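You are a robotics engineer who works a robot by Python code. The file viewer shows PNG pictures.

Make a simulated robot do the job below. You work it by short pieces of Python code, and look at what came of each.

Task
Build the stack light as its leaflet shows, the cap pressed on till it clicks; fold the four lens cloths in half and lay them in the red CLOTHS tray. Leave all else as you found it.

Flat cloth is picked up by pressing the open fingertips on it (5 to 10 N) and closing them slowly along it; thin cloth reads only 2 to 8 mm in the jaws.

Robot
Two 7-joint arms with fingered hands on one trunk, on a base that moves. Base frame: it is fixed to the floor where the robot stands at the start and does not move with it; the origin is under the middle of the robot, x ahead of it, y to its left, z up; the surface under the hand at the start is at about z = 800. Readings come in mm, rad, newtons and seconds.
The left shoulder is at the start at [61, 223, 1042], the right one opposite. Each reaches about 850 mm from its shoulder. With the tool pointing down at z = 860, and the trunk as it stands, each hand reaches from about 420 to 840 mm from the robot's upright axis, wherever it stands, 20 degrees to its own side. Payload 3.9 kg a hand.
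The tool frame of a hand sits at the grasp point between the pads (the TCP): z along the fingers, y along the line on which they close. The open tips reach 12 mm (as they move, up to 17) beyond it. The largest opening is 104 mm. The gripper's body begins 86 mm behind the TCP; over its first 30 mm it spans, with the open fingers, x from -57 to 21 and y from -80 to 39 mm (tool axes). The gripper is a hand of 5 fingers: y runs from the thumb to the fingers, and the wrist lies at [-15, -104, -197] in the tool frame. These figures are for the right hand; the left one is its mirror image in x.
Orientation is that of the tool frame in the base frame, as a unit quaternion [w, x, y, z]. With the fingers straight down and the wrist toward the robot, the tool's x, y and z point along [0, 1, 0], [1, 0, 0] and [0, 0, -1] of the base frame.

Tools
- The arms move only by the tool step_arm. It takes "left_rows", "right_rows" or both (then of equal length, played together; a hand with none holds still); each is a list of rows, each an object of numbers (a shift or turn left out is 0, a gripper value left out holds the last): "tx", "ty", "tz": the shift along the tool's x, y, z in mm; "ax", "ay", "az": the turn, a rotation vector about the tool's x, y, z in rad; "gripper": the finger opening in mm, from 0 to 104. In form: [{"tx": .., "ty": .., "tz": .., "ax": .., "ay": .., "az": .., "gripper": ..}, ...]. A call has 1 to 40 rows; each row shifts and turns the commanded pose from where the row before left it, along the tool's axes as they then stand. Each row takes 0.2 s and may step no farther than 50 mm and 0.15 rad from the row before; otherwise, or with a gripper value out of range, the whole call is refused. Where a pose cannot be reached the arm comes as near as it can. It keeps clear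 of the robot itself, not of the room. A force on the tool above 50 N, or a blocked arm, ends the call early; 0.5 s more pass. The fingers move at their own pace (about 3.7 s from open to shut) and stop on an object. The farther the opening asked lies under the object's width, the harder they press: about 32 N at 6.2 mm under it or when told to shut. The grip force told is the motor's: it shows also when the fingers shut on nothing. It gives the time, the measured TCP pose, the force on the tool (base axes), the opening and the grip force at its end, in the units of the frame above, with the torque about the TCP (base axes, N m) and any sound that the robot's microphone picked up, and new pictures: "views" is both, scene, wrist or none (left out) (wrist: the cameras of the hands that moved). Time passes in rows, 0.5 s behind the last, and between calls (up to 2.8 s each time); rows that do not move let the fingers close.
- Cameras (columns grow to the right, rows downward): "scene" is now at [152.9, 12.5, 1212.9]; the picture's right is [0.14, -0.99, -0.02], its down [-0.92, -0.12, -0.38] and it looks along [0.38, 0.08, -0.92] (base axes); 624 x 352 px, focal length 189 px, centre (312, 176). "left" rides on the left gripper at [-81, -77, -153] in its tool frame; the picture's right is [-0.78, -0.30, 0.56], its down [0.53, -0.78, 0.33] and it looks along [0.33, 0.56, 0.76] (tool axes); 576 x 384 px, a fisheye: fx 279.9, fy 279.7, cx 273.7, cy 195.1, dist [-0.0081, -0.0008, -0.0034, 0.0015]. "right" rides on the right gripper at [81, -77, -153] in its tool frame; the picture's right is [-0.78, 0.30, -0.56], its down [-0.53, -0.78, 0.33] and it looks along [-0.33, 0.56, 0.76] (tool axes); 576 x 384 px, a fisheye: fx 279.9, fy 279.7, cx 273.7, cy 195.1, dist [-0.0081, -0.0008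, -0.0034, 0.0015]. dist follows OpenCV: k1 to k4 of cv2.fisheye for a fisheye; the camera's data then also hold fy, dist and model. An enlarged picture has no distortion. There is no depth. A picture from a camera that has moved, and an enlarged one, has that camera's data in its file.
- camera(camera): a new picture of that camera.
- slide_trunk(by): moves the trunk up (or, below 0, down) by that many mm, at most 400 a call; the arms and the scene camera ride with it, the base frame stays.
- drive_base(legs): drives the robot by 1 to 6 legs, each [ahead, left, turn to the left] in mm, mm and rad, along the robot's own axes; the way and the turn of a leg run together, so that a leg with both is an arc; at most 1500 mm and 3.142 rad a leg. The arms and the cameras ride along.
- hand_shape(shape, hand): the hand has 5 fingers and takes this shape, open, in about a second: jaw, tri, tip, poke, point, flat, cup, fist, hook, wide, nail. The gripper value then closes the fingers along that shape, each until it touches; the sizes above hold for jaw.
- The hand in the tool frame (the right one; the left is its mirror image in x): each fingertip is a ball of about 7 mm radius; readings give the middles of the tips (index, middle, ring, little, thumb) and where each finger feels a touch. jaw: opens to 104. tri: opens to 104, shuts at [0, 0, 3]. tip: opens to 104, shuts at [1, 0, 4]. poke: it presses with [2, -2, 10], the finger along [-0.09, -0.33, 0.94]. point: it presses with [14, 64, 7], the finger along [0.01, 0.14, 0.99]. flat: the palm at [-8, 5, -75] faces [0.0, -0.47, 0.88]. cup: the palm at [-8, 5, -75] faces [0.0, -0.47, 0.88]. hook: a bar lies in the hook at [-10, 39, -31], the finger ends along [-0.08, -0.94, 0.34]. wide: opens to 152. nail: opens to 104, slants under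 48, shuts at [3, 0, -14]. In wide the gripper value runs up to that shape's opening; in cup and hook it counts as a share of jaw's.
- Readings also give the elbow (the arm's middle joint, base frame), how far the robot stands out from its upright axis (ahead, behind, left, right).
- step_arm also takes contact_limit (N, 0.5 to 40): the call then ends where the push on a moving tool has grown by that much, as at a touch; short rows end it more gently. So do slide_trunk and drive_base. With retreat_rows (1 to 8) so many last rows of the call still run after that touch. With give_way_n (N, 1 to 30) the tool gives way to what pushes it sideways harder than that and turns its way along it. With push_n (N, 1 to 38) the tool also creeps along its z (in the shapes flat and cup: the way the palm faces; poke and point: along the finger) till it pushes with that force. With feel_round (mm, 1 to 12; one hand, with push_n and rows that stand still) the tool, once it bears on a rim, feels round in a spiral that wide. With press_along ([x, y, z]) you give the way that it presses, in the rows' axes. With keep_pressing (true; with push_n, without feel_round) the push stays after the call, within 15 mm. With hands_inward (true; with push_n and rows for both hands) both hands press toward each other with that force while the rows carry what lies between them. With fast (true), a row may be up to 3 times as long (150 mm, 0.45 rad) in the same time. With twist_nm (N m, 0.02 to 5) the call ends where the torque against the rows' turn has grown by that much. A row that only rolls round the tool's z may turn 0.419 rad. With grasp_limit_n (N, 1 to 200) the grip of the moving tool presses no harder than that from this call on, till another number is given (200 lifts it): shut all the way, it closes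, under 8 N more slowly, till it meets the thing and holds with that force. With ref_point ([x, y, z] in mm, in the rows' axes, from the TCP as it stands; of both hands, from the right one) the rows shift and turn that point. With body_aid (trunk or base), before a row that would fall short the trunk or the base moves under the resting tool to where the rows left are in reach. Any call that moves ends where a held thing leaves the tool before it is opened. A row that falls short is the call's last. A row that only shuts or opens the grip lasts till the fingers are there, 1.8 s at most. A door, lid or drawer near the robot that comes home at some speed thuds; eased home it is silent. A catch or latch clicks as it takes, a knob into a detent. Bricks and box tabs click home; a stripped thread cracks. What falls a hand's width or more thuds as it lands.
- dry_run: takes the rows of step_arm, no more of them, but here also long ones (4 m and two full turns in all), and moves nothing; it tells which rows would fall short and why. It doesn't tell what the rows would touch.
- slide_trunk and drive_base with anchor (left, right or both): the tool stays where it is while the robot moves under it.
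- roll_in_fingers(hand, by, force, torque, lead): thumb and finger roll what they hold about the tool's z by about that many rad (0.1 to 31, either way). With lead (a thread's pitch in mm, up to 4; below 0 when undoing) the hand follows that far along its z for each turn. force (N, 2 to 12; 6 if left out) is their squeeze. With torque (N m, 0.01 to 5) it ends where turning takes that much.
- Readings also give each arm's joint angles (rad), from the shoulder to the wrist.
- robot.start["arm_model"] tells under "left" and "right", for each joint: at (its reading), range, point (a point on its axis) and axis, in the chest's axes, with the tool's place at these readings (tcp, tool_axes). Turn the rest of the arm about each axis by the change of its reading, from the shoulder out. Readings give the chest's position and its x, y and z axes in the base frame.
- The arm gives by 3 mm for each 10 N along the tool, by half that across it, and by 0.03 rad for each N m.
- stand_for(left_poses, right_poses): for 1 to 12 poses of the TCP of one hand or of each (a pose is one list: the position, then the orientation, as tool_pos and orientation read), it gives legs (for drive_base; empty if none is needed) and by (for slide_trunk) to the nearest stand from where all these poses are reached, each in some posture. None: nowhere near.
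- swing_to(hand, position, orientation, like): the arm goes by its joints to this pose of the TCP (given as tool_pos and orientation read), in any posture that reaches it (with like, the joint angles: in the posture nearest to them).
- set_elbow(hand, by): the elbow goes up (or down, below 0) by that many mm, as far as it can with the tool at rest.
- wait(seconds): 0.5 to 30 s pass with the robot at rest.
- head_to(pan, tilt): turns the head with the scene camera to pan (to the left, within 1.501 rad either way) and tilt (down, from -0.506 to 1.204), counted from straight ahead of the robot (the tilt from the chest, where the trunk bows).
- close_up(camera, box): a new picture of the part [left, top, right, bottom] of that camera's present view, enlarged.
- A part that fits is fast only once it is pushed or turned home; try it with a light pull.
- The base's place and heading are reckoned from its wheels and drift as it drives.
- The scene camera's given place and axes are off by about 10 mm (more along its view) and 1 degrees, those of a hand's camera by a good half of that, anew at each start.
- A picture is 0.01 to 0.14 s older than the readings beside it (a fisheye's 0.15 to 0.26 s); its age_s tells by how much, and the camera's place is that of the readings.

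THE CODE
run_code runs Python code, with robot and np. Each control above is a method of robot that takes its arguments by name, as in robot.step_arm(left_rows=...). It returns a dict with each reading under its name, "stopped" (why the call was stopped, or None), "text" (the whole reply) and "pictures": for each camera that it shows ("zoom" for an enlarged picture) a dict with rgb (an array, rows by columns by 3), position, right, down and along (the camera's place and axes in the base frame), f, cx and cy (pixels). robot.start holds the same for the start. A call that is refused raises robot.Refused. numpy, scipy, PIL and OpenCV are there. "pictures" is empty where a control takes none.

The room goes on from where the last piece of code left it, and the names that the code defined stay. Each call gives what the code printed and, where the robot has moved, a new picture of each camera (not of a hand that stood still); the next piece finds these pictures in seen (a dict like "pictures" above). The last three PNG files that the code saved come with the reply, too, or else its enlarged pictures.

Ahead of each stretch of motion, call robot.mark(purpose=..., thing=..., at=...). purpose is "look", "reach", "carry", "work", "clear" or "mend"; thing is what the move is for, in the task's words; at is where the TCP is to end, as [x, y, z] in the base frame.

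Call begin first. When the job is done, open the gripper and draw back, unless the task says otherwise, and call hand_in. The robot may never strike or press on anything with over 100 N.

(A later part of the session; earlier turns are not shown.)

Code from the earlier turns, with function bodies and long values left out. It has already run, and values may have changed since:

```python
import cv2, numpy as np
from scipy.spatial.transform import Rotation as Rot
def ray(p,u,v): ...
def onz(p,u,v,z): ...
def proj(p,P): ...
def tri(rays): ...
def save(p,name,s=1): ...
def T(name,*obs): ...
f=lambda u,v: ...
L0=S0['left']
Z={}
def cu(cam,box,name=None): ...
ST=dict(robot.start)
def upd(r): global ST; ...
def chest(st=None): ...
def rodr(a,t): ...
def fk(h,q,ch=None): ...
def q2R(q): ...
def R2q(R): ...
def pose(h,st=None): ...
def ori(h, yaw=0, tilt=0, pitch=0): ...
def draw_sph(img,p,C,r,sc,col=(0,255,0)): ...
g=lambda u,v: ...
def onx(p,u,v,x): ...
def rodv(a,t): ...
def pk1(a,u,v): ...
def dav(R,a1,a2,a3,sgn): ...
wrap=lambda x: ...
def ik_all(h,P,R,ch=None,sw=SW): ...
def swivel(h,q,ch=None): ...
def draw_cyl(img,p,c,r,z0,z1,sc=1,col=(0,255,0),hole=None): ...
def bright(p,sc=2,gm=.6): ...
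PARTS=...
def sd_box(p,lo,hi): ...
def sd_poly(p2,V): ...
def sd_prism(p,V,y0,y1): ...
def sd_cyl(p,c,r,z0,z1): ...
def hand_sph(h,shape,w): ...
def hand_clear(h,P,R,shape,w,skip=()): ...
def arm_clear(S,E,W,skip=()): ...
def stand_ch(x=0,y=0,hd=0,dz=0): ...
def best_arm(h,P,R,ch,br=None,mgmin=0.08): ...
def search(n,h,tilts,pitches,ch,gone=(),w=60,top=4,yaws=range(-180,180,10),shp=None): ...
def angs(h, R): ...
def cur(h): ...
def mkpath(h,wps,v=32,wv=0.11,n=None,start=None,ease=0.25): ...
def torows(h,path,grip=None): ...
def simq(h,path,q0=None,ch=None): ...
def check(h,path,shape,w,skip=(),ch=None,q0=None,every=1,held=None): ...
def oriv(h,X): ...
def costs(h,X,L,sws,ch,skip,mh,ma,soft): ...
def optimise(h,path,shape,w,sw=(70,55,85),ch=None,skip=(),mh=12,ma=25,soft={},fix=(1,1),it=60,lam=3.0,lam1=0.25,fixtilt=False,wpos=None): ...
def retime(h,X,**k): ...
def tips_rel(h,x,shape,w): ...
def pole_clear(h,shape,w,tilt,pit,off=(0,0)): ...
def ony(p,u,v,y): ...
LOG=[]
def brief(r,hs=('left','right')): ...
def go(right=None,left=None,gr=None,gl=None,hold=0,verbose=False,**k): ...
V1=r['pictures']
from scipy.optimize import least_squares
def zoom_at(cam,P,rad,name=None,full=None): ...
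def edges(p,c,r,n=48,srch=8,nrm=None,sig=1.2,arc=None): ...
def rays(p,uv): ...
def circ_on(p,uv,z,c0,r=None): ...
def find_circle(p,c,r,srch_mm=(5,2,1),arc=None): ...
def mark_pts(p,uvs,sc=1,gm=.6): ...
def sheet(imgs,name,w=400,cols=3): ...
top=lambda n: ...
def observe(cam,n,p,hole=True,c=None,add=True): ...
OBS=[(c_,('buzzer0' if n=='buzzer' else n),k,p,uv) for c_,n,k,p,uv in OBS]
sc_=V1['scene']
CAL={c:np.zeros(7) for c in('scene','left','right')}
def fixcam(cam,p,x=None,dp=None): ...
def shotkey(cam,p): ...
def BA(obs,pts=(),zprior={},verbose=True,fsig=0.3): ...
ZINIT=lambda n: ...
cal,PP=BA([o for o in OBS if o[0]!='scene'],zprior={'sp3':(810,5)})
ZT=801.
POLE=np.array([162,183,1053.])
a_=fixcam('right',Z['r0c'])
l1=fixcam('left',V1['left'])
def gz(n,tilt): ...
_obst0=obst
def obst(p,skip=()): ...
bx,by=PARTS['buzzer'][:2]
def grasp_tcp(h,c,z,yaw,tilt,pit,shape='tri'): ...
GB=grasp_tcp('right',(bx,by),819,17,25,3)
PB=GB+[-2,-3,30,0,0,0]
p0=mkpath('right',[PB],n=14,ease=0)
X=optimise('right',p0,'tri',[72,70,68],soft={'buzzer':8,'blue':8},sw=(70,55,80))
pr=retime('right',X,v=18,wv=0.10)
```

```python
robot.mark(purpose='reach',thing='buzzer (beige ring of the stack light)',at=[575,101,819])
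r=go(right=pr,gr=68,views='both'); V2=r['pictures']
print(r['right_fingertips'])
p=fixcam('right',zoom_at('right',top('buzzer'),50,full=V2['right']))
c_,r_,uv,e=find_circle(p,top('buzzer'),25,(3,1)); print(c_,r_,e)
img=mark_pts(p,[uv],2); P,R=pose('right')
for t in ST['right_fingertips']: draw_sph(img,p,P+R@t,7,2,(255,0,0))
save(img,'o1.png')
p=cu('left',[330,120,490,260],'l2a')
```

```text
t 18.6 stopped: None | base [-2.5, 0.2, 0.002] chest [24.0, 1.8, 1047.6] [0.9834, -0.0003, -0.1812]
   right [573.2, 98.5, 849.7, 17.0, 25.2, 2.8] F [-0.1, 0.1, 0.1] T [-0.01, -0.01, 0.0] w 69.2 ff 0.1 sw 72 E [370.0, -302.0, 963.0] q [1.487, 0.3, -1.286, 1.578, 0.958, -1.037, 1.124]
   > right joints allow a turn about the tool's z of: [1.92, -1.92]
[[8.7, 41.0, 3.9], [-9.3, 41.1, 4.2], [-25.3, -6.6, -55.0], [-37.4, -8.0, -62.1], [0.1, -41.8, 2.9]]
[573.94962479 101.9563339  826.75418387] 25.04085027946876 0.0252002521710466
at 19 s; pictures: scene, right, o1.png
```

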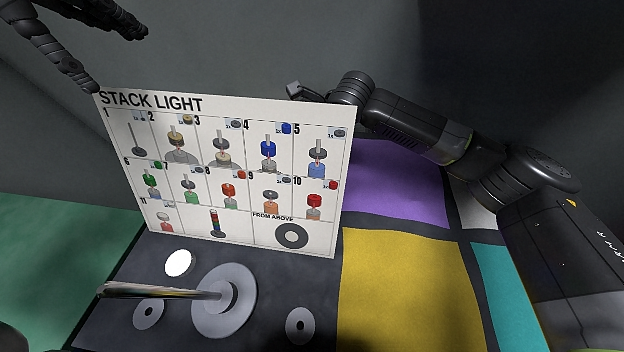

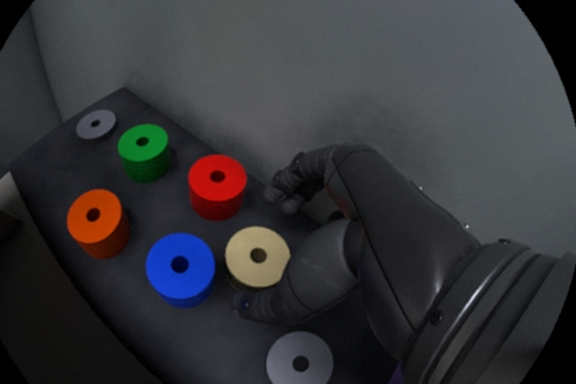

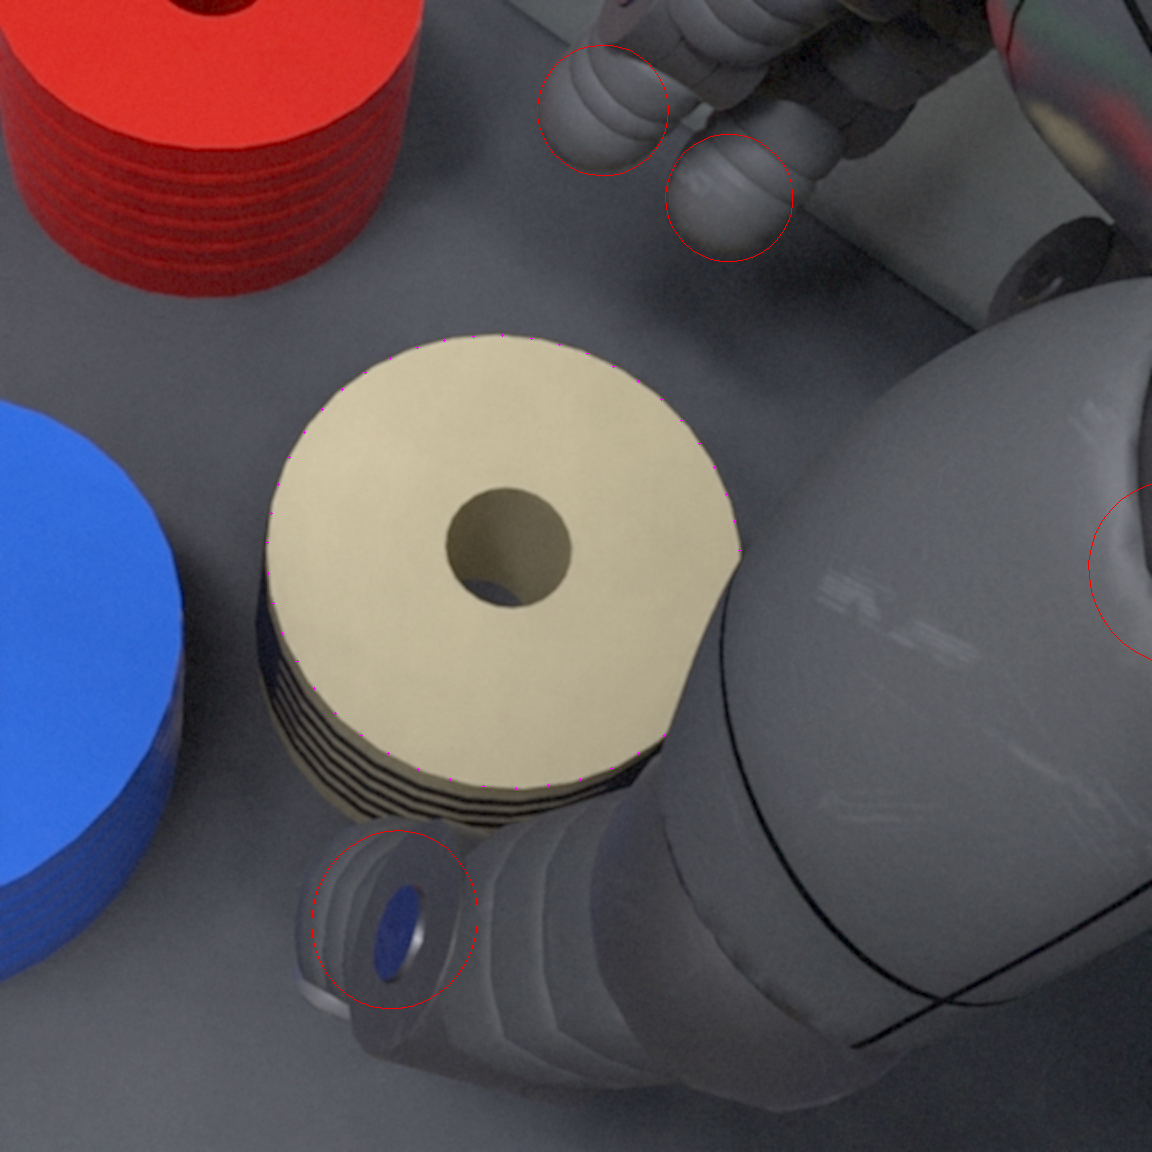

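```python
imgs=[]
for n in('buzzer','red','blue','green','orange','sp4','sp3'):
    try:
        p=zoom_at('right',top(n),36,full=V2['right']); c0=onz(p,*proj(fixcam('right',p),top(n))[0],top(n)[2]); imgs.append(observe('right',n,p,c=c0))
    except Exception as ex: print(n,ex)
GB=grasp_tcp('right',(574.2,102.2),819,17,25,3)
r=go(right=mkpath('right',[GB],n=5),contact_limit=5)
if not r['stopped']:
    r=upd(robot.step_arm(right_rows=[dict(gripper=0)]+[dict(tx=0)]*2,grasp_limit_n=8,views='wrist')); print(r['text'])
```

```text
right buzzer [571.3 106.8 826.8] r 24.33 n 42 e 0.02 hole [571.3 106.8] 6.51 n 48 e 0.01
right red [602.9 173.3 835. ] r 24.27 n 48 e 0.03 hole [602.9 173.3] 6.50 n 48 e 0.01
right blue [526.7 143.6 835.3] r 24.25 n 48 e 0.02 hole [526.7 143.6] 6.48 n 48 e 0.01
right green [586.8 254.5 834.9] r 24.28 n 48 e 0.03 hole [586.8 254.5] 6.49 n 48 e 0.01
right orange [507.7 224.5 835. ] r 24.31 n 48 e 0.03 hole [507.7 224.5] 6.48 n 48 e 0.01
right sp4 [579.8 348.3 811. ] r 25.38 n 48 e 0.02 hole [579.8 348.3] 6.50 n 48 e 0.01
right sp3 [524.6  33.5 811. ] r 25.30 n 48 e 0.03 hole [524.6  33.5] 6.52 n 48 e 0.02
t 20.5 stopped: None | base [-2.5, 0.2, 0.002] chest [23.9, 1.7, 1047.6] [0.9835, -0.0003, -0.1812]
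   right [574.8, 100.6, 818.1, 17.0, 24.7, 3.1] F [0.1, 0.1, 0.2] T [-0.02, 0.02, 0.03] w 69.2 ff 0.1 sw 71 E [366.0, -299.0, 946.0] q [1.433, 0.291, -1.311, 1.557, 0.899, -0.995, 1.122]
   > right joints allow a turn about the tool's z of: [1.92, -1.745]
clock: 22.8
left_tool_pos: [418.8, 299.2, 1113.4]
left_orientation: [0.172, 0.703, 0.686, -0.073]
left_wrist_force: [0.3, -0.6, -0.4]
left_mean force: [0.29, -0.38, -0.28]
left_torque: [0.02, 0.0, 0.03]
left_grip_width: 103.7
left_finger_force: 0.1
left_shape: jaw
left_fingertips: [[-6.6, 58.5, 2.5], [10.8, 59.4, 4.2], [27.1, 60.6, 0.2], [43.7, 56.5, -19.5], [-0.6, -58.8, 1.8]]
left_joint angles: [1.838, 1.342, -0.754, 2.046, 1.698, -1.562, 0.864]
left_elbow: [148.0, 539.0, 1063.0]
right_tool_pos: [575.1, 100.6, 818.4]
right_orientation: [-0.155, 0.576, 0.789, 0.148]
right_wrist_force: [0.0, -0.3, 0.2]
right_mean force: [0.06, 0.06, 0.12]
right_torque: [0.0, 0.0, 0.03]
right_grip_width: 42.3
right_finger_force: 8.0
right_shape: tri
right_fingertips: [[7.5, 26.8, 3.8], [-9.3, 26.8, 5.1], [-25.0, -6.5, -62.6], [-35.0, -7.3, -67.8], [0.2, -30.7, 4.0]]
right_touch: [[7.3, 21.9, 3.6], [-8.3, 21.8, 4.2], -, -, [0.0, -26.0, 2.9]]
right_joint angles: [1.435, 0.291, -1.311, 1.557, 0.897, -0.995, 1.122]
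right_elbow: [366.0, -299.0, 946.0]
right joints allow a turn about the tool's z of: [1.92, -1.745]
trunk travel left (down, up): [-167.0, 224.0]
robot x, y, heading: [-2.5, 0.2, 0.002]
stands out: [640.0, 430.0, 610.0, 370.0]
chest position: [24.0, 1.8, 1047.6]
chest axes: [[0.9834, -0.0003, -0.1812], [0.0, 1.0, -0.0017], [0.1812, 0.0017, 0.9834]]
head pan, tilt: [0.098, 0.798]
at 23 s; pictures: scene, right, 053_zoom.png, 054_zoom.png, 055_zoom.png
```

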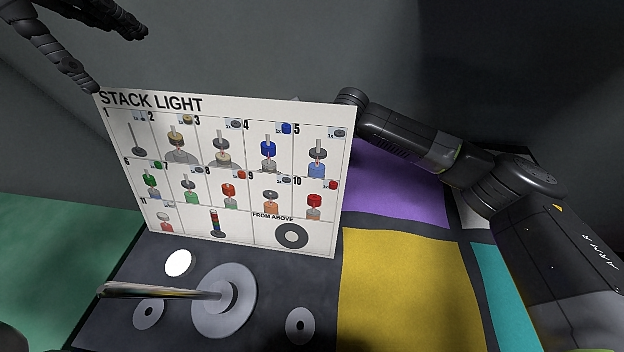

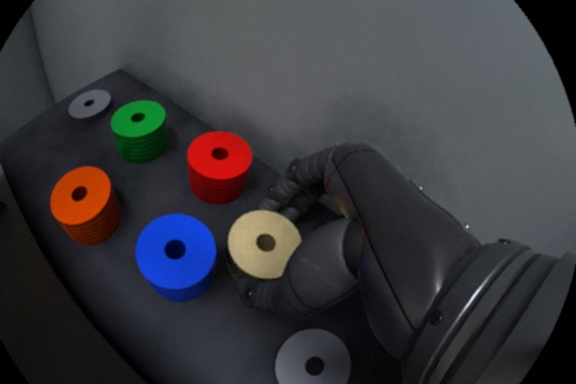

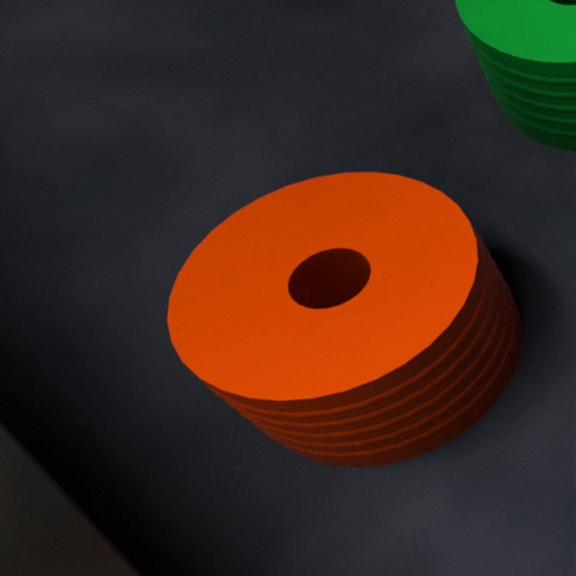

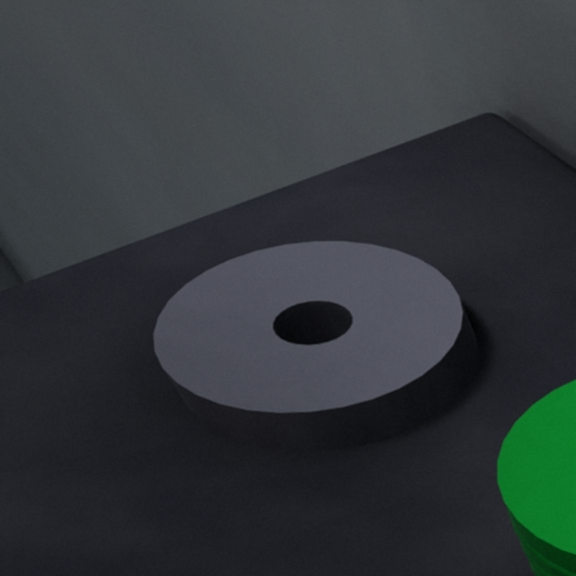

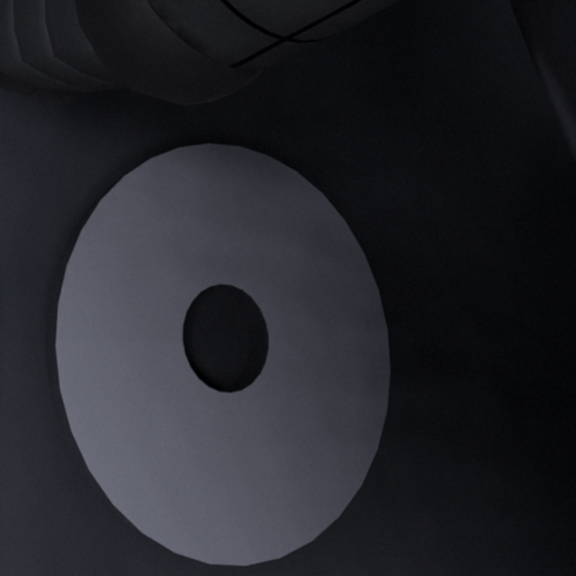

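```python
def fit5(p,c,nrm,r,rh=6.6,passes=(3,1.2,.7),show=None,hole=True):
    "3-D pose of a top face with known radii; p calibrated"
    c=np.array(c,float); nrm=np.array(nrm,float)
    px=p['f']/((c-p['position'])@p['along'])
    for k_,sm in enumerate(passes):
        sets=[(edges(p,c,r,n=96,srch=max(3,sm*px),nrm=nrm),r)]+([(edges(p,c,rh,n=32,srch=max(3,min(sm,2.5)*px),nrm=nrm),rh)] if hole else [])
        ds=[(rays(p,uv),rr) for uv,rr in sets if len(uv)]
        u=np.cross([0,1,0],nrm);u/=np.linalg.norm(u);v=np.cross(nrm,u)
        def fn(x):
            n_=nrm+x[3]*u+x[4]*v; n_=n_/np.linalg.norm(n_); out=[]
            for j,(d,rr) in enumerate(ds):
                Q=p['position']+d*(((x[:3]-p['position'])@n_)/(d@n_))[:,None]; out.append(np.linalg.norm(Q-x[:3],axis=1)-rr-(x[5] if j else 0))
            return np.r_[np.concatenate(out),x[5]*.3,x[3:5]*(8 if k_==0 else .3)]
        o=least_squares(fn,np.r_[c,0,0,0],loss='cauchy',f_scale=.3 if k_==0 else .08); x=o.x
        c=x[:3]; nrm=nrm+x[3]*u+x[4]*v; nrm/=np.linalg.norm(nrm)
    e=np.abs(o.fun[:-3]); uv=np.concatenate([s_[0] for s_ in sets if len(s_[0])])
    if show: save(mark_pts(p,[uv[e<.2]],1.5),show)
    return c,nrm,(e<.2).mean(),np.median(e)
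INH={}
def inhand(h,n,c=None,nrm=None,show='o1.png',passes=(3,1.2,.7),hole=True):
    r=robot.camera(camera=h); full=r['pictures'][h]; P,R=pose(h)
    if c is None: c=P+R@INH[h][0]; nrm=R@INH[h][1]
    p=zoom_at(h,c,40,full=fixcam(h,full))
    # tool pose that goes with this picture
    sg=1 if h=='right' else -1
    A=Rot.from_matrix(np.stack([p['right'],p['down'],p['along']],1)).as_matrix(); R=A@CAMR[h].T; P=p['position']-R@CAMT[h]
    c,nrm,fr,e=fit5(fixcam(h,p),c,nrm if nrm is not None else [0,0,1.],RAD[n[:2]],show=show,passes=passes,hole=hole)
    INH[h]=(R.T@(c-P),R.T@nrm); print(h,n,'top centre',c.round(2),'axis lean deg',np.degrees(nrm[:2]).round(2),'inl %.2f e %.3f'%(fr,e),'| tool',INH[h][0].round(2),INH[h][1].round(4)); return c,nrm
RAD={k:25.0 for k in('bu','bl','gr','or','re','ca')}; RAD['sp']=26.0
CAMR={};CAMT={}
for h in('left','right'):
    Rs=[];Ts=[]
    for r_ in [robot.start]+LOG:
        if h in r_['pictures']:
            p=r_['pictures'][h]; P,R=pose(h,r_); Rs.append(R.T@np.stack([p['right'],p['down'],p['along']],1)); Ts.append(R.T@(p['position']-P))
    CAMR[h]=Rot.from_matrix(np.array(Rs)).mean().as_matrix(); CAMT[h]=np.mean(Ts,0); print(h,np.round(Ts,2).tolist())
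cal,PP=BA([o for o in OBS if o[0]!='scene'],zprior={'sp3':(810,5)})
CAL.update(left=cal['left'],right=cal['right'])
for n in('blue','buzzer','green','orange','red','sp3','sp4'): PARTS[n][:2]=PP[n][:2]
c,nr=inhand('right','buzzer',top('buzzer'))
```

```text
left [[-81.82, -76.52, -152.78], [-81.84, -76.42, -152.46]]
right [[81.28, -76.65, -152.89], [81.54, -76.35, -152.99], [81.33, -76.43, -152.99]]
cost 29.26396158533884 782
scene [0. 0. 0. 0. 0. 0. 0.] [ 6.   6.  10.   0.7  0.7  0.7  0.3]
left [ 4.75 -1.3   4.75 -0.52  0.14 -0.39 -0.1 ] [2.26 1.77 2.74 0.22 0.19 0.22 0.3 ]
right [ 3.4   0.25 -4.19  0.1  -0.08 -0.3   0.06] [1.8  1.12 2.24 0.14 0.15 0.22 0.21]
blue [527.8 142.6 833.2] [1.7 1.5 2.5]
buzzer [573.7 104.7 824.9] [1.7 1.5 2.5]
buzzer0 [599.3  40.  824.8] [1.8 1.6 2.5]
green [589.1 256.7 833. ] [2.1 1.7 2.4]
orange [508.  225.7 833.1] [1.8 1.6 2.4]
red [606.1 173.4 833.1] [2.  1.6 2.4]
sp3 [525.8  29.3 808.9] [1.5 1.6 2.6]
sp4 [581.5 352.3 808.9] [2.3 2.2 2.6]
{'hole': np.float64(6.62), 'lens': np.float64(25.02), 'sp': np.float64(26.01)}
right buzzer top centre [572.37 103.41 825.15] axis lean deg [ 0.01 -0.54] inl 0.99 e 0.021 | tool [ 6.13 -1.49 -4.85] [ 0.4072  0.0521 -0.9118]
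at 23 s; pictures: o1.png
```

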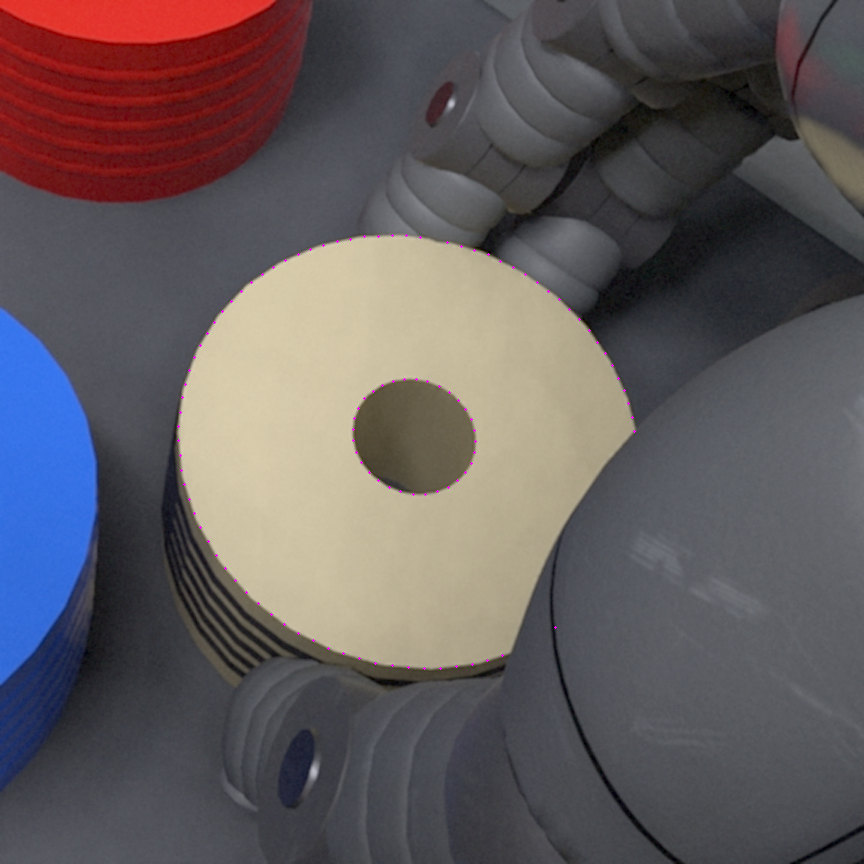

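```python
import inspect
ANCH=[]  # (cam, tool point, unit ray in raw camera axes, sigma)
def add_anchor(cam,Pt,x,sig):
    d=Rot.from_rotvec(np.radians(x[3:6])).as_matrix().T@(CAMR[cam].T@(np.array(Pt,float)-CAMT[cam])-x[:3]); ANCH.append((cam,np.array(Pt,float),d/np.linalg.norm(d),sig))
x_old=np.array([5.66,-0.44,-5.29,-0.05,0.01,-0.01,0])
add_anchor('right',(0,41,4),x_old,.25); add_anchor('right',(0,0,0),x_old,.3)
_ls=least_squares
def BA2(*a,**k):
    global least_squares
    def ls(fn,x0,**kk):
        if len(x0)<25: return _ls(fn,x0,**kk)
        def fn2(x):
            ex=[]
            for cam,Pt,d,sig in ANCH:
                c=x[7*['scene','left','right'].index(cam):][:7]
                v=Rot.from_rotvec(np.radians(c[3:6])).as_matrix().T@(CAMR[cam].T@(Pt-CAMT[cam])-c[:3]); ex.append(np.cross(v,d)/sig)
            return np.concatenate([fn(x)]+ex)
        return _ls(fn2,x0,**kk)
    least_squares=ls
    try: return BA(*a,**k)
    finally: least_squares=_ls
cal,PP=BA2([o for o in OBS if o[0]!='scene'],zprior={'sp3':(810,5)})
CAL.update(left=cal['left'],right=cal['right'])
for n in('blue','buzzer','green','orange','red','sp3','sp4'): PARTS[n][:2]=PP[n][:2]
c,nr=inhand('right','buzzer',top('buzzer'),show=None)
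HELD={}
_hs=hand_sph
def hand_sph(h,shape,w):
    L=_hs(h,shape,w)
    if h in HELD:
        c,nr=INH[h]; r,hh=HELD[h]; u=np.cross([0,1,0],nr);u/=np.linalg.norm(u);v=np.cross(nr,u)
        L=np.vstack([L]+[[*(c-nr*z+(r-5)*(np.cos(t)*u+np.sin(t)*v)),5] for z in(5,hh-5) for t in np.linspace(0,6.28,10,endpoint=False)])
    return L
def rel(x,st):  # pose as seen from the present stand, had the robot stood at st=(x,y)
    b=ST['robot x, y, heading']; y=np.array(x,float); y[0]+=b[0]-st[0]; y[1]+=b[1]-st[1]; return y
def dry(h,wps):
    rows=torows(h,np.array([cur(h)]+list(wps),float)); t=robot.dry_run(**{h+'_rows':rows})['text']; return t.split('\n'+h+' fingertips')[0]
for st in((-220,0),(-280,0),(-280,100)):
    ch=stand_ch(*st); print('stand',st)
    for h,yaws in(('right',(0,20,40,60)),('left',(-40,-20,0,20))):
        for yaw in yaws:
            out=[]
            for z in(1100,960,850):
                x=np.array([*POLE[:2],z,yaw,26,2]); k=ik_all(h,x[:3],ori(h,*x[3:]),ch,sw=np.radians([50,70,90.])); out.append('-' if k is None else '/'.join('%.2f'%v for v in k['mg'].reshape(4,3).max(0)))
            print('  ',h,yaw,out)
```

```text
cost 25.439991709487455 788
scene [0. 0. 0. 0. 0. 0. 0.] [ 6.   6.  10.   0.7  0.7  0.7  0.3]
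left [ 5.78 -3.03  5.87 -0.28  0.28 -0.18  0.  ] [1.83 1.41 2.03 0.2  0.19 0.18 0.28]
right [ 5.59 -0.16 -4.   -0.    0.03 -0.05  0.11] [0.45 0.51 1.27 0.13 0.12 0.17 0.2 ]
blue [529.2 140.  834.4] [0.8 0.7 1.5]
buzzer [574.7 102.  826.1] [0.8 0.6 1.5]
buzzer0 [600.   37.3 826. ] [0.8 0.6 1.5]
green [591.  253.4 834.1] [1.1 1.1 1.5]
orange [510.  223.  834.2] [1.  1.  1.5]
red [607.5 170.2 834.2] [1.  0.8 1.5]
sp3 [526.7  27.  810.1] [0.7 0.6 1.6]
sp4 [584.  348.7 810.1] [1.4 1.6 1.6]
{'hole': np.float64(6.6), 'lens': np.float64(24.94), 'sp': np.float64(25.93)}
right buzzer top centre [573.88 101.56 825.52] axis lean deg [ 0.08 -0.58] inl 0.99 e 0.023 | tool [ 4.25 -0.56 -6.05] [ 0.4061  0.053  -0.9123]
stand (-220, 0)
   right 0 ['-0.15/0.05/0.30', '-0.01/0.17/0.38', '0.19/0.32/0.38']
   right 20 ['0.10/0.34/0.47', '0.26/0.44/0.51', '0.42/0.50/0.51']
   right 40 ['0.27/0.43/0.54', '0.38/0.52/0.59', '0.47/0.57/0.59']
   right 60 ['0.28/0.43/0.52', '0.39/0.52/0.58', '0.46/0.56/0.59']
   left -40 ['0.38/0.58/0.41', '0.34/0.34/0.34', '0.31/0.31/0.31']
   left -20 ['0.38/0.42/0.42', '0.16/0.16/0.16', '0.12/0.12/0.12']
   left 0 ['0.24/0.28/0.28', '0.00/0.00/0.00', '-']
   left 20 ['-0.09/0.20/0.20', '-', '-']
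stand (-280, 0)
   right 0 ['0.01/0.20/0.39', '0.15/0.32/0.43', '0.34/0.42/0.44']
   right 20 ['0.23/0.38/0.49', '0.34/0.47/0.54', '0.43/0.52/0.55']
   right 40 ['0.29/0.43/0.52', '0.40/0.52/0.58', '0.47/0.56/0.59']
   right 60 ['0.28/0.40/0.47', '0.38/0.49/0.54', '0.43/0.53/0.55']
   left -40 ['0.36/0.61/0.46', '0.47/0.56/0.56', '0.52/0.52/0.52']
   left -20 ['0.38/0.60/0.54', '0.36/0.36/0.36', '0.33/0.33/0.33']
   left 0 ['0.25/0.44/0.44', '0.20/0.20/0.20', '0.15/0.15/0.15']
   left 20 ['-0.03/0.28/0.35', '0.08/0.08/0.08', '0.04/0.04/0.04']
stand (-280, 100)
   right 0 ['-0.05/0.19/0.47', '0.10/0.32/0.42', '0.32/0.38/0.38']
   right 20 ['0.21/0.47/0.71', '0.37/0.48/0.48', '0.45/0.45/0.45']
   right 40 ['0.37/0.64/0.82', '0.53/0.63/0.63', '0.59/0.59/0.59']
   right 60 ['0.40/0.64/0.67', '0.55/0.77/0.83', '0.68/0.80/0.80']
   left -40 ['0.38/0.66/0.65', '0.50/0.50/0.50', '0.46/0.46/0.46']
   left -20 ['0.31/0.55/0.55', '0.32/0.32/0.32', '0.28/0.28/0.28']
   left 0 ['0.08/0.39/0.43', '0.18/0.18/0.18', '0.14/0.14/0.14']
   left 20 ['-0.24/0.05/0.36', '-0.09/0.13/0.13', '0.08/0.08/0.08']
at 23 s; pictures: 062_zoom.png
```

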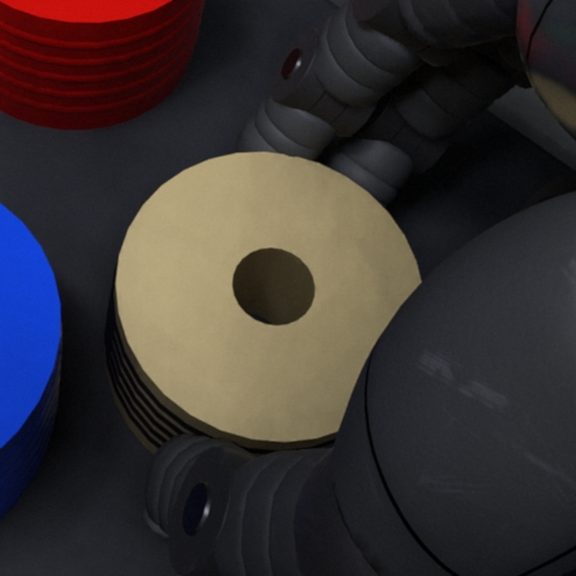

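```python
ZT=800.3
for n in('blue','green','orange','red'): PARTS[n][3]=34
PARTS['sp3'][3]=PARTS['sp4'][3]=10
PARTS.pop('buzzer'); HELD['right']=(25,26)
a=cur('right')
p0=mkpath('right',[a+[0,-3,18,0,0,0],[560,30,862,20,25,3],[530,-60,885,26,25,3],[480,-115,905,30,25,3]],n=16,ease=0)
X=optimise('right',p0,'tri',46,soft={'table':10},sw=(72,60,85),fix=(2,1),fixtilt=True)
pr=retime('right',X,v=28)
check('right',pr,'tri',46,every=1)
```

```text
0 [575, 101, 818, 17, 25, 3] table:-1 blue:9 | sw 71 arm table:19 leaf:61 leaf:56 | j2 0.69
1 [575, 100, 825, 17, 25, 3] table:6 blue:9 | sw 71 arm table:22 leaf:58 leaf:53 | j2 0.69
2 [575, 97, 839, 17, 25, 3] blue:11 wall:15 | sw 72 arm table:28 leaf:52 leaf:48 | j2 0.70
3 [574, 89, 858, 18, 25, 3] wall:15 blue:19 | sw 72 arm table:36 leaf:46 leaf:43 | j2 0.72
4 [571, 74, 878, 19, 25, 3] wall:18 leaf:35 | sw 72 arm leaf:44 leaf:44 leaf:44 | j2 0.76
5 [566, 54, 893, 20, 25, 3] wall:22 leaf:32 | sw 72 arm table:49 leaf:50 leaf:50 | j2 0.82
6 [559, 32, 903, 22, 25, 3] wall:29 leaf:29 | sw 72 arm table:51 leaf:63 shelf:61 | j4 0.81
7 [550, 9, 909, 23, 25, 3] leaf:25 wall:37 | sw 72 arm table:51 shelf:79 shelf:57 | j4 0.76
8 [540, -14, 912, 25, 25, 3] leaf:22 wall:46 | sw 72 arm table:50 shelf:76 shelf:54 | j4 0.71
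9 [528, -37, 913, 26, 25, 3] leaf:30 wall:56 | sw 72 arm table:47 shelf:76 shelf:54 | j4 0.66
10 [515, -58, 912, 27, 25, 3] leaf:45 wall:67 | sw 72 arm table:44 shelf:77 shelf:56 | j4 0.61
11 [502, -80, 910, 28, 25, 3] leaf:65 shelf:72 | sw 73 arm table:42 shelf:79 shelf:61 | j4 0.57
12 [491, -98, 907, 29, 25, 3] shelf:74 leaf:83 | sw 73 arm table:40 shelf:81 shelf:66 | j4 0.53
13 [484, -109, 906, 30, 25, 3] shelf:76 table:86 | sw 74 arm table:39 shelf:82 shelf:66 | j4 0.51
14 [480, -115, 905, 30, 25, 3] shelf:76 table:86 | sw 74 arm table:39 shelf:83 shelf:66 | j4 0.50
at 23 s; pictures: none, as the robot has not moved
```

```python
robot.mark(purpose='carry',thing='buzzer (beige ring of the stack light)',at=[162,183,850])
r=go(right=pr)
if not r['stopped']:
    r=upd(robot.drive_base(legs=[[-270,0,0]])); brief(r); print([l for l in r['text'].split('\n') if not l.startswith(('left_','right_'))])
    V3=r['pictures']
```

```text
t 26.1 stopped: None | base [-2.5, 0.2, 0.002] chest [22.8, 0.5, 1048.8] [0.9838, -0.0001, -0.179]
   right_touch [[6.1, 22.4, 2.8], [-8.7, 23.2, 4.1], None, None, [-0.6, -26.5, 2.6]]
   right [479.6, -115.4, 905.1, 29.9, 25.4, 3.0] F [0.2, 0.0, -0.2] T [-0.01, 0.02, 0.04] w 42.3 ff 8.3 sw 73 E [249.0, -486.0, 987.0] q [1.412, 0.984, -1.051, 2.014, 1.538, -1.049, 0.585]
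   > right joints allow a turn about the tool's z of: [3.142, -3.142]
t 28.7 stopped: None | base [-271.4, 4.0, -0.003] chest [-245.9, 3.8, 1048.7] [0.9838, -0.0045, -0.1794]
   right_touch [[7.5, 22.3, 3.1], [-8.3, 21.8, 3.3], None, None, [-0.2, -25.8, 3.3]]
   left [151.7, 300.1, 1113.3, -0.2, 20.1, 8.1] F [0.3, 0.0, -0.1] T [-0.01, 0.02, -0.01] w 103.7 ff 0.0 sw 56 E [-120.0, 542.0, 1064.0] q [1.831, 1.346, -0.757, 2.046, 1.696, -1.555, 0.859]
   right [210.1, -114.1, 904.8, 29.7, 25.6, 2.9] F [0.3, 0.0, -0.1] T [-0.02, 0.05, 0.05] w 41.4 ff 7.5 sw 73 E [-22.0, -484.0, 987.0] q [1.412, 0.984, -1.051, 2.014, 1.538, -1.049, 0.586]
['clock: 28.7', 'trunk travel left (down, up): [-168.0, 224.0]', 'robot x, y, heading: [-271.4, 4.0, -0.003]', 'stands out: [550.0, 430.0, 610.0, 560.0]', 'chest position: [-245.9, 3.8, 1048.7]', 'chest axes: [[0.9838, -0.0045, -0.1794], [0.0045, 1.0, -0.0005], [0.1794, -0.0003, 0.9838]]', 'head pan, tilt: [0.098, 0.798]']
at 29 s; pictures: scene, right, left
```

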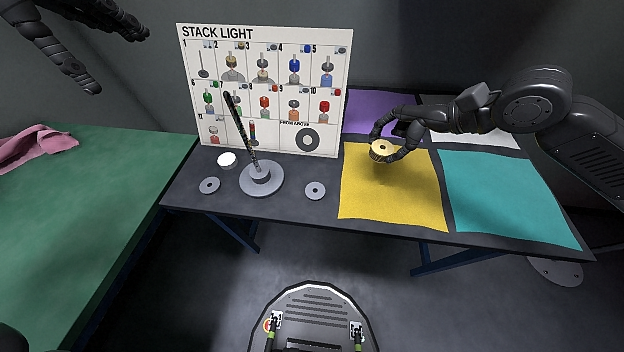

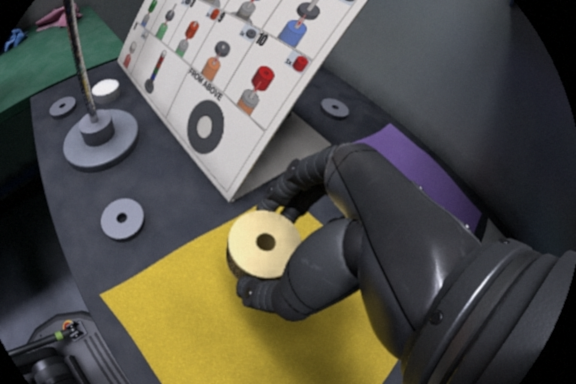

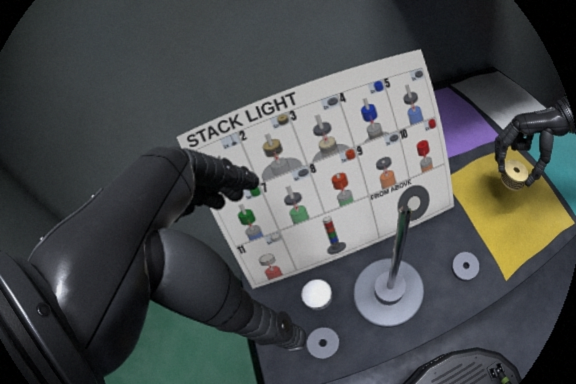

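```python
F3={c:robot.camera(camera=c)['pictures'][c] for c in('scene','left','right')}
imgs=[]
def obs2(cam,name,c,r,rh=None,rad=None,srch=(4,1.5,.8),full=None,arc=None,store=OBS):
    "measure a level circle whose rough place c is given; raw picture is stored"
    p=zoom_at(cam,c,rad or r*1.5,full=fixcam(cam,(full or F3)[cam])); q=fixcam(cam,p)
    c1,r1,uv,e=find_circle(q,c,r,srch,arc=arc); uvs=[uv]; store.append((cam,name,'out',p,uv)); txt=f'{cam} {name} {c1.round(1)} r {r1:.2f} n {len(uv)} e {e:.2f}'
    if rh:
        c2,r2,uv2,e2=find_circle(q,c1,rh,(2,1)); uvs.append(uv2); store.append((cam,name,'hole',p,uv2)); txt+=f' hole {c2[:2].round(1)} {r2:.2f} e {e2:.2f}'
    print(txt); imgs.append(mark_pts(p,uvs)); return c1
guess={'scene':dict(sp1=(209,185),sp2=(315,190),cap=(226,159),boss=(260,173)),'left':dict(sp1=(322,343),sp2=(466,265),cap=(316,293),boss=(390,287)),'right':dict(sp1=(62,106),sp2=(122,217),cap=(105,88),boss=(95,120))}
O3=[]
for cam in('scene','left','right'):
    q=fixcam(cam,F3[cam])
    for n,z,r_,rh in(('sp1',810,26,6.6),('sp2',810,26,6.6),('cap',816,25,None),('boss',832,25,None)):
        try: obs2(cam,n+'3' if n in('cap','boss') else n+'_3',onz(q,*guess[cam][n],z),r_,rh,store=O3)
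        except Exception as ex: print(cam,n,ex)
sheet(imgs,'o1.png',320,4)
pt0,_=tri([ray(fixcam('scene',F3['scene']),226,93),ray(fixcam('left',F3['left']),405,211)]); print(pt0)
pts_=[zoom_at(c,pt0,12,full=fixcam(c,F3[c])) for c in('scene','left')]
sheet([bright(x,1) for x in pts_],'o2.png',600,2)
pl_=cu('scene',[170,18,360,162]); save(pl_,'o3.png',2)
```

```text
scene sp1_3 [130.2 310.1 810. ] r 25.89 n 48 e 0.03 hole [130.2 310.1] 6.68 e 0.02
scene sp2_3 [136.4  33.3 810. ] r 25.88 n 48 e 0.03 hole [136.4  33.3] 6.68 e 0.01
scene cap3 [214.4 291.7 816. ] r 25.04 n 48 e 0.03
scene boss3 [165.4 178.8 832. ] r 23.14 n 8 e 0.28
left sp1_3 [134.2 308.7 810. ] r 25.83 n 48 e 0.03 hole [134.2 308.7] 6.67 e 0.02
left sp2_3 [143.5  32.9 810. ] r 25.85 n 48 e 0.03 hole [143.5  32.9] 6.66 e 0.01
left cap3 [217.6 290.2 816. ] r 24.98 n 48 e 0.03
left boss3 [172.  176.3 832. ] r 25.28 n 44 e 0.03
right sp1_3 [133.  305.6 810. ] r 25.74 n 48 e 0.05 hole [133.  305.7] 6.56 e 0.03
right sp2_3 [142.7  31.2 810. ] r 25.82 n 48 e 0.04 hole [142.7  31.2] 6.63 e 0.01
right cap3 [216.  290.2 816. ] r 24.94 n 42 e 0.04
right boss3 [170.2 186.6 832. ] r 25.56 n 43 e 0.04
[ 168.04702927  179.34049748 1052.76258906]
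at 29 s; pictures: o1.png, o2.png, o3.png
```

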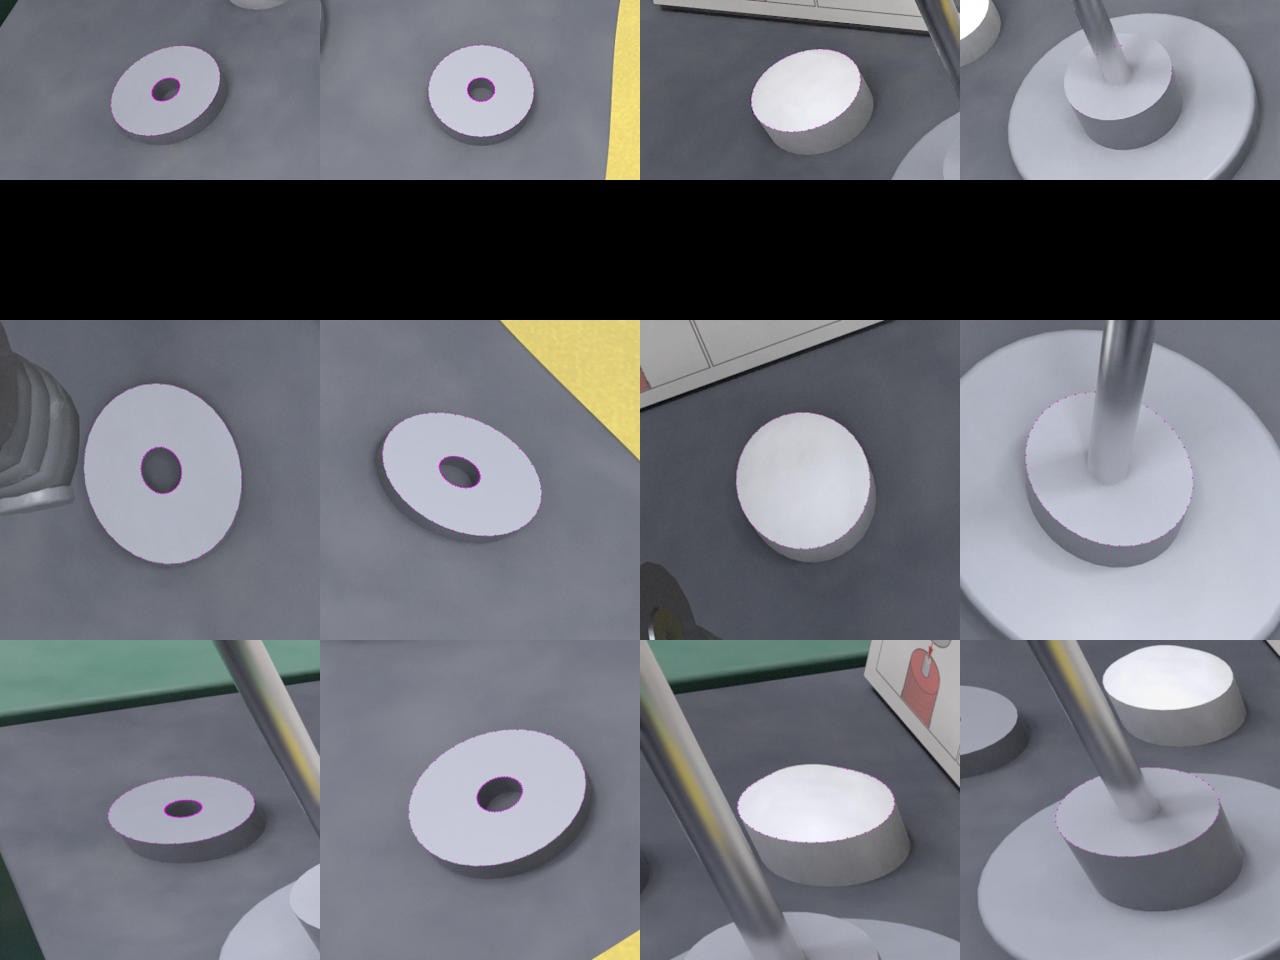

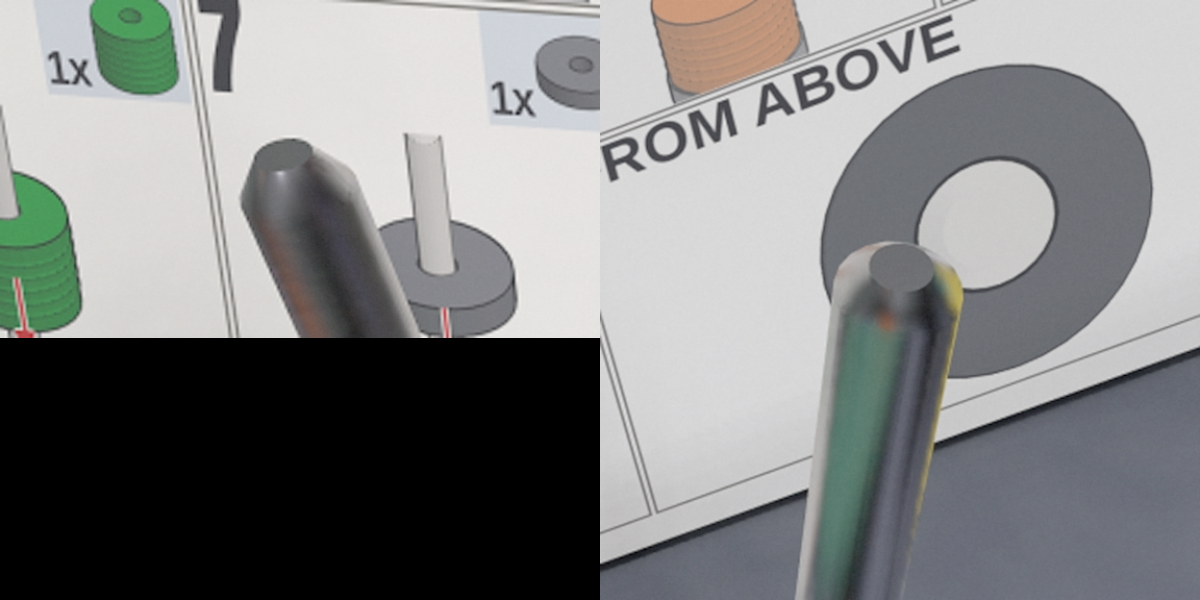

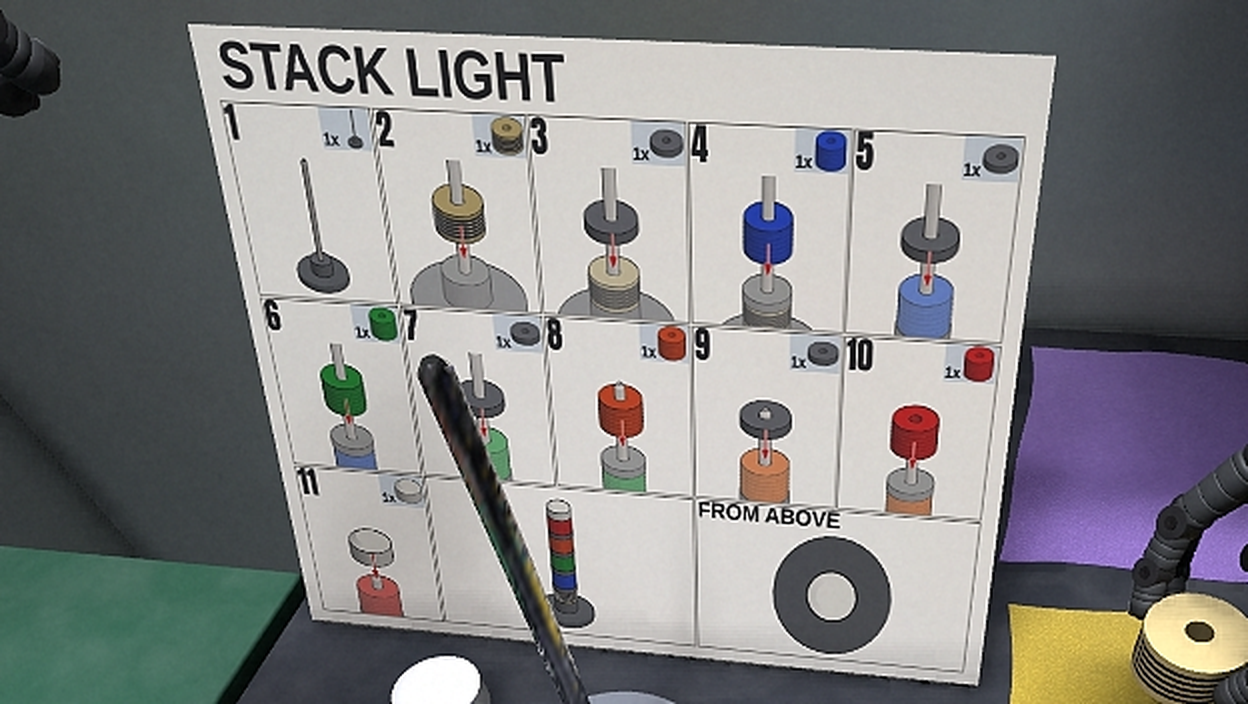

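```python
O3=[o for o in O3 if not(o[0]=='scene' and o[1]=='boss3')]
imgs=[]
sc1=pts_[0]['rgb'].shape[1]/600; sc2=pts_[1]['rgb'].shape[1]/600
pt0,e=tri([ray(fixcam('scene',pts_[0]),283*sc1,155*sc1),ray(fixcam('left',pts_[1]),301*sc2,268*sc2)]); print(pt0,e)
for cam,p,uv0 in(('scene',pts_[0],(283*sc1,155*sc1)),('left',pts_[1],(301*sc2,268*sc2))):
    q=fixcam(cam,p); c1,r1,uv,e=find_circle(q,onz(q,*uv0,pt0[2]),3,(.6,.4)); print(c1,r1,e); O3.append((cam,'ptop3','out',p,uv)); imgs.append(mark_pts(p,[uv]))
obs2('scene','boss3',onz(fixcam('scene',F3['scene']),260,172,836),25,store=O3,srch=(3,1.2))
sheet(imgs,'o1.png',420,3)
ALL=OBS+O3
cal,PP=BA2([o for o in ALL if o[1] not in('ptop',)],zprior={'sp3':(810,5),'sp1_3':(810,1.0),'sp2_3':(810,1.0)})
```

```text
[ 168.00880558  178.96084184 1055.61597145] [np.float64(1.3620777631971748), np.float64(1.3620777631969436)]
[ 165.97223727  178.93100304 1055.61597145] 2.9933063781238576 0.022455171813311026
[ 169.39489605  177.90733477 1055.61597145] 2.9958959282238147 0.038260490303098305
scene boss3 [167.4 180.2 836. ] r 25.12 n 41 e 0.04
cost 56.48563868857819 1274
scene [ 0.75 -2.27  1.84 -0.01 -0.22 -0.64 -0.04] [2.36 1.55 2.61 0.16 0.18 0.21 0.27]
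left [ 4.07 -1.16  5.38 -0.36  0.34 -0.29 -0.18] [1.86 1.08 2.23 0.13 0.16 0.17 0.29]
right [ 5.14  0.37 -4.33  0.12  0.13 -0.15  0.05] [0.46 0.48 1.4  0.12 0.13 0.17 0.19]
blue [528.1 141.8 833.4] [0.8 1.1 1.2]
boss [163.  181.4 836.5] [2.7 3.  1.7]
boss3 [168.1 178.8 838. ] [1.4 1.3 1.2]
buzzer [573.9 103.8 825.1] [0.8 1.  1.2]
buzzer0 [599.4  38.9 825.1] [0.8 0.9 1.3]
cap [209.8 293.8 815.9] [2.9 3.2 1.9]
cap3 [215.1 291.6 815.6] [1.7 1.8 1.3]
green [589.8 255.8 833.2] [1.1 1.4 1.2]
orange [508.5 224.9 833.2] [1.  1.3 1.2]
ptop3 [ 167.9  179.5 1055.3] [1.4 1.3 1.3]
red [606.6 172.4 833.2] [1.  1.2 1.2]
sp1 [126.6 311.5 809. ] [3.1 3.4 1.3]
sp1_3 [131.8 310.1 807.6] [1.8 1.9 1.3]
sp2 [136.8  34.5 809. ] [2.7 2.9 1.3]
sp2_3 [141.7  32.6 808.1] [1.2 1.  1.3]
sp3 [525.9  28.4 809.2] [0.7 0.9 1.3]
sp4 [582.4 351.3 809.2] [1.4 1.8 1.3]
{'boss': np.float64(24.99), 'cap': np.float64(24.98), 'hole': np.float64(6.64), 'lens': np.float64(25.04), 'ptop': np.float64(3.0), 'sp': np.float64(25.98)}
at 29 s; pictures: o1.png
```

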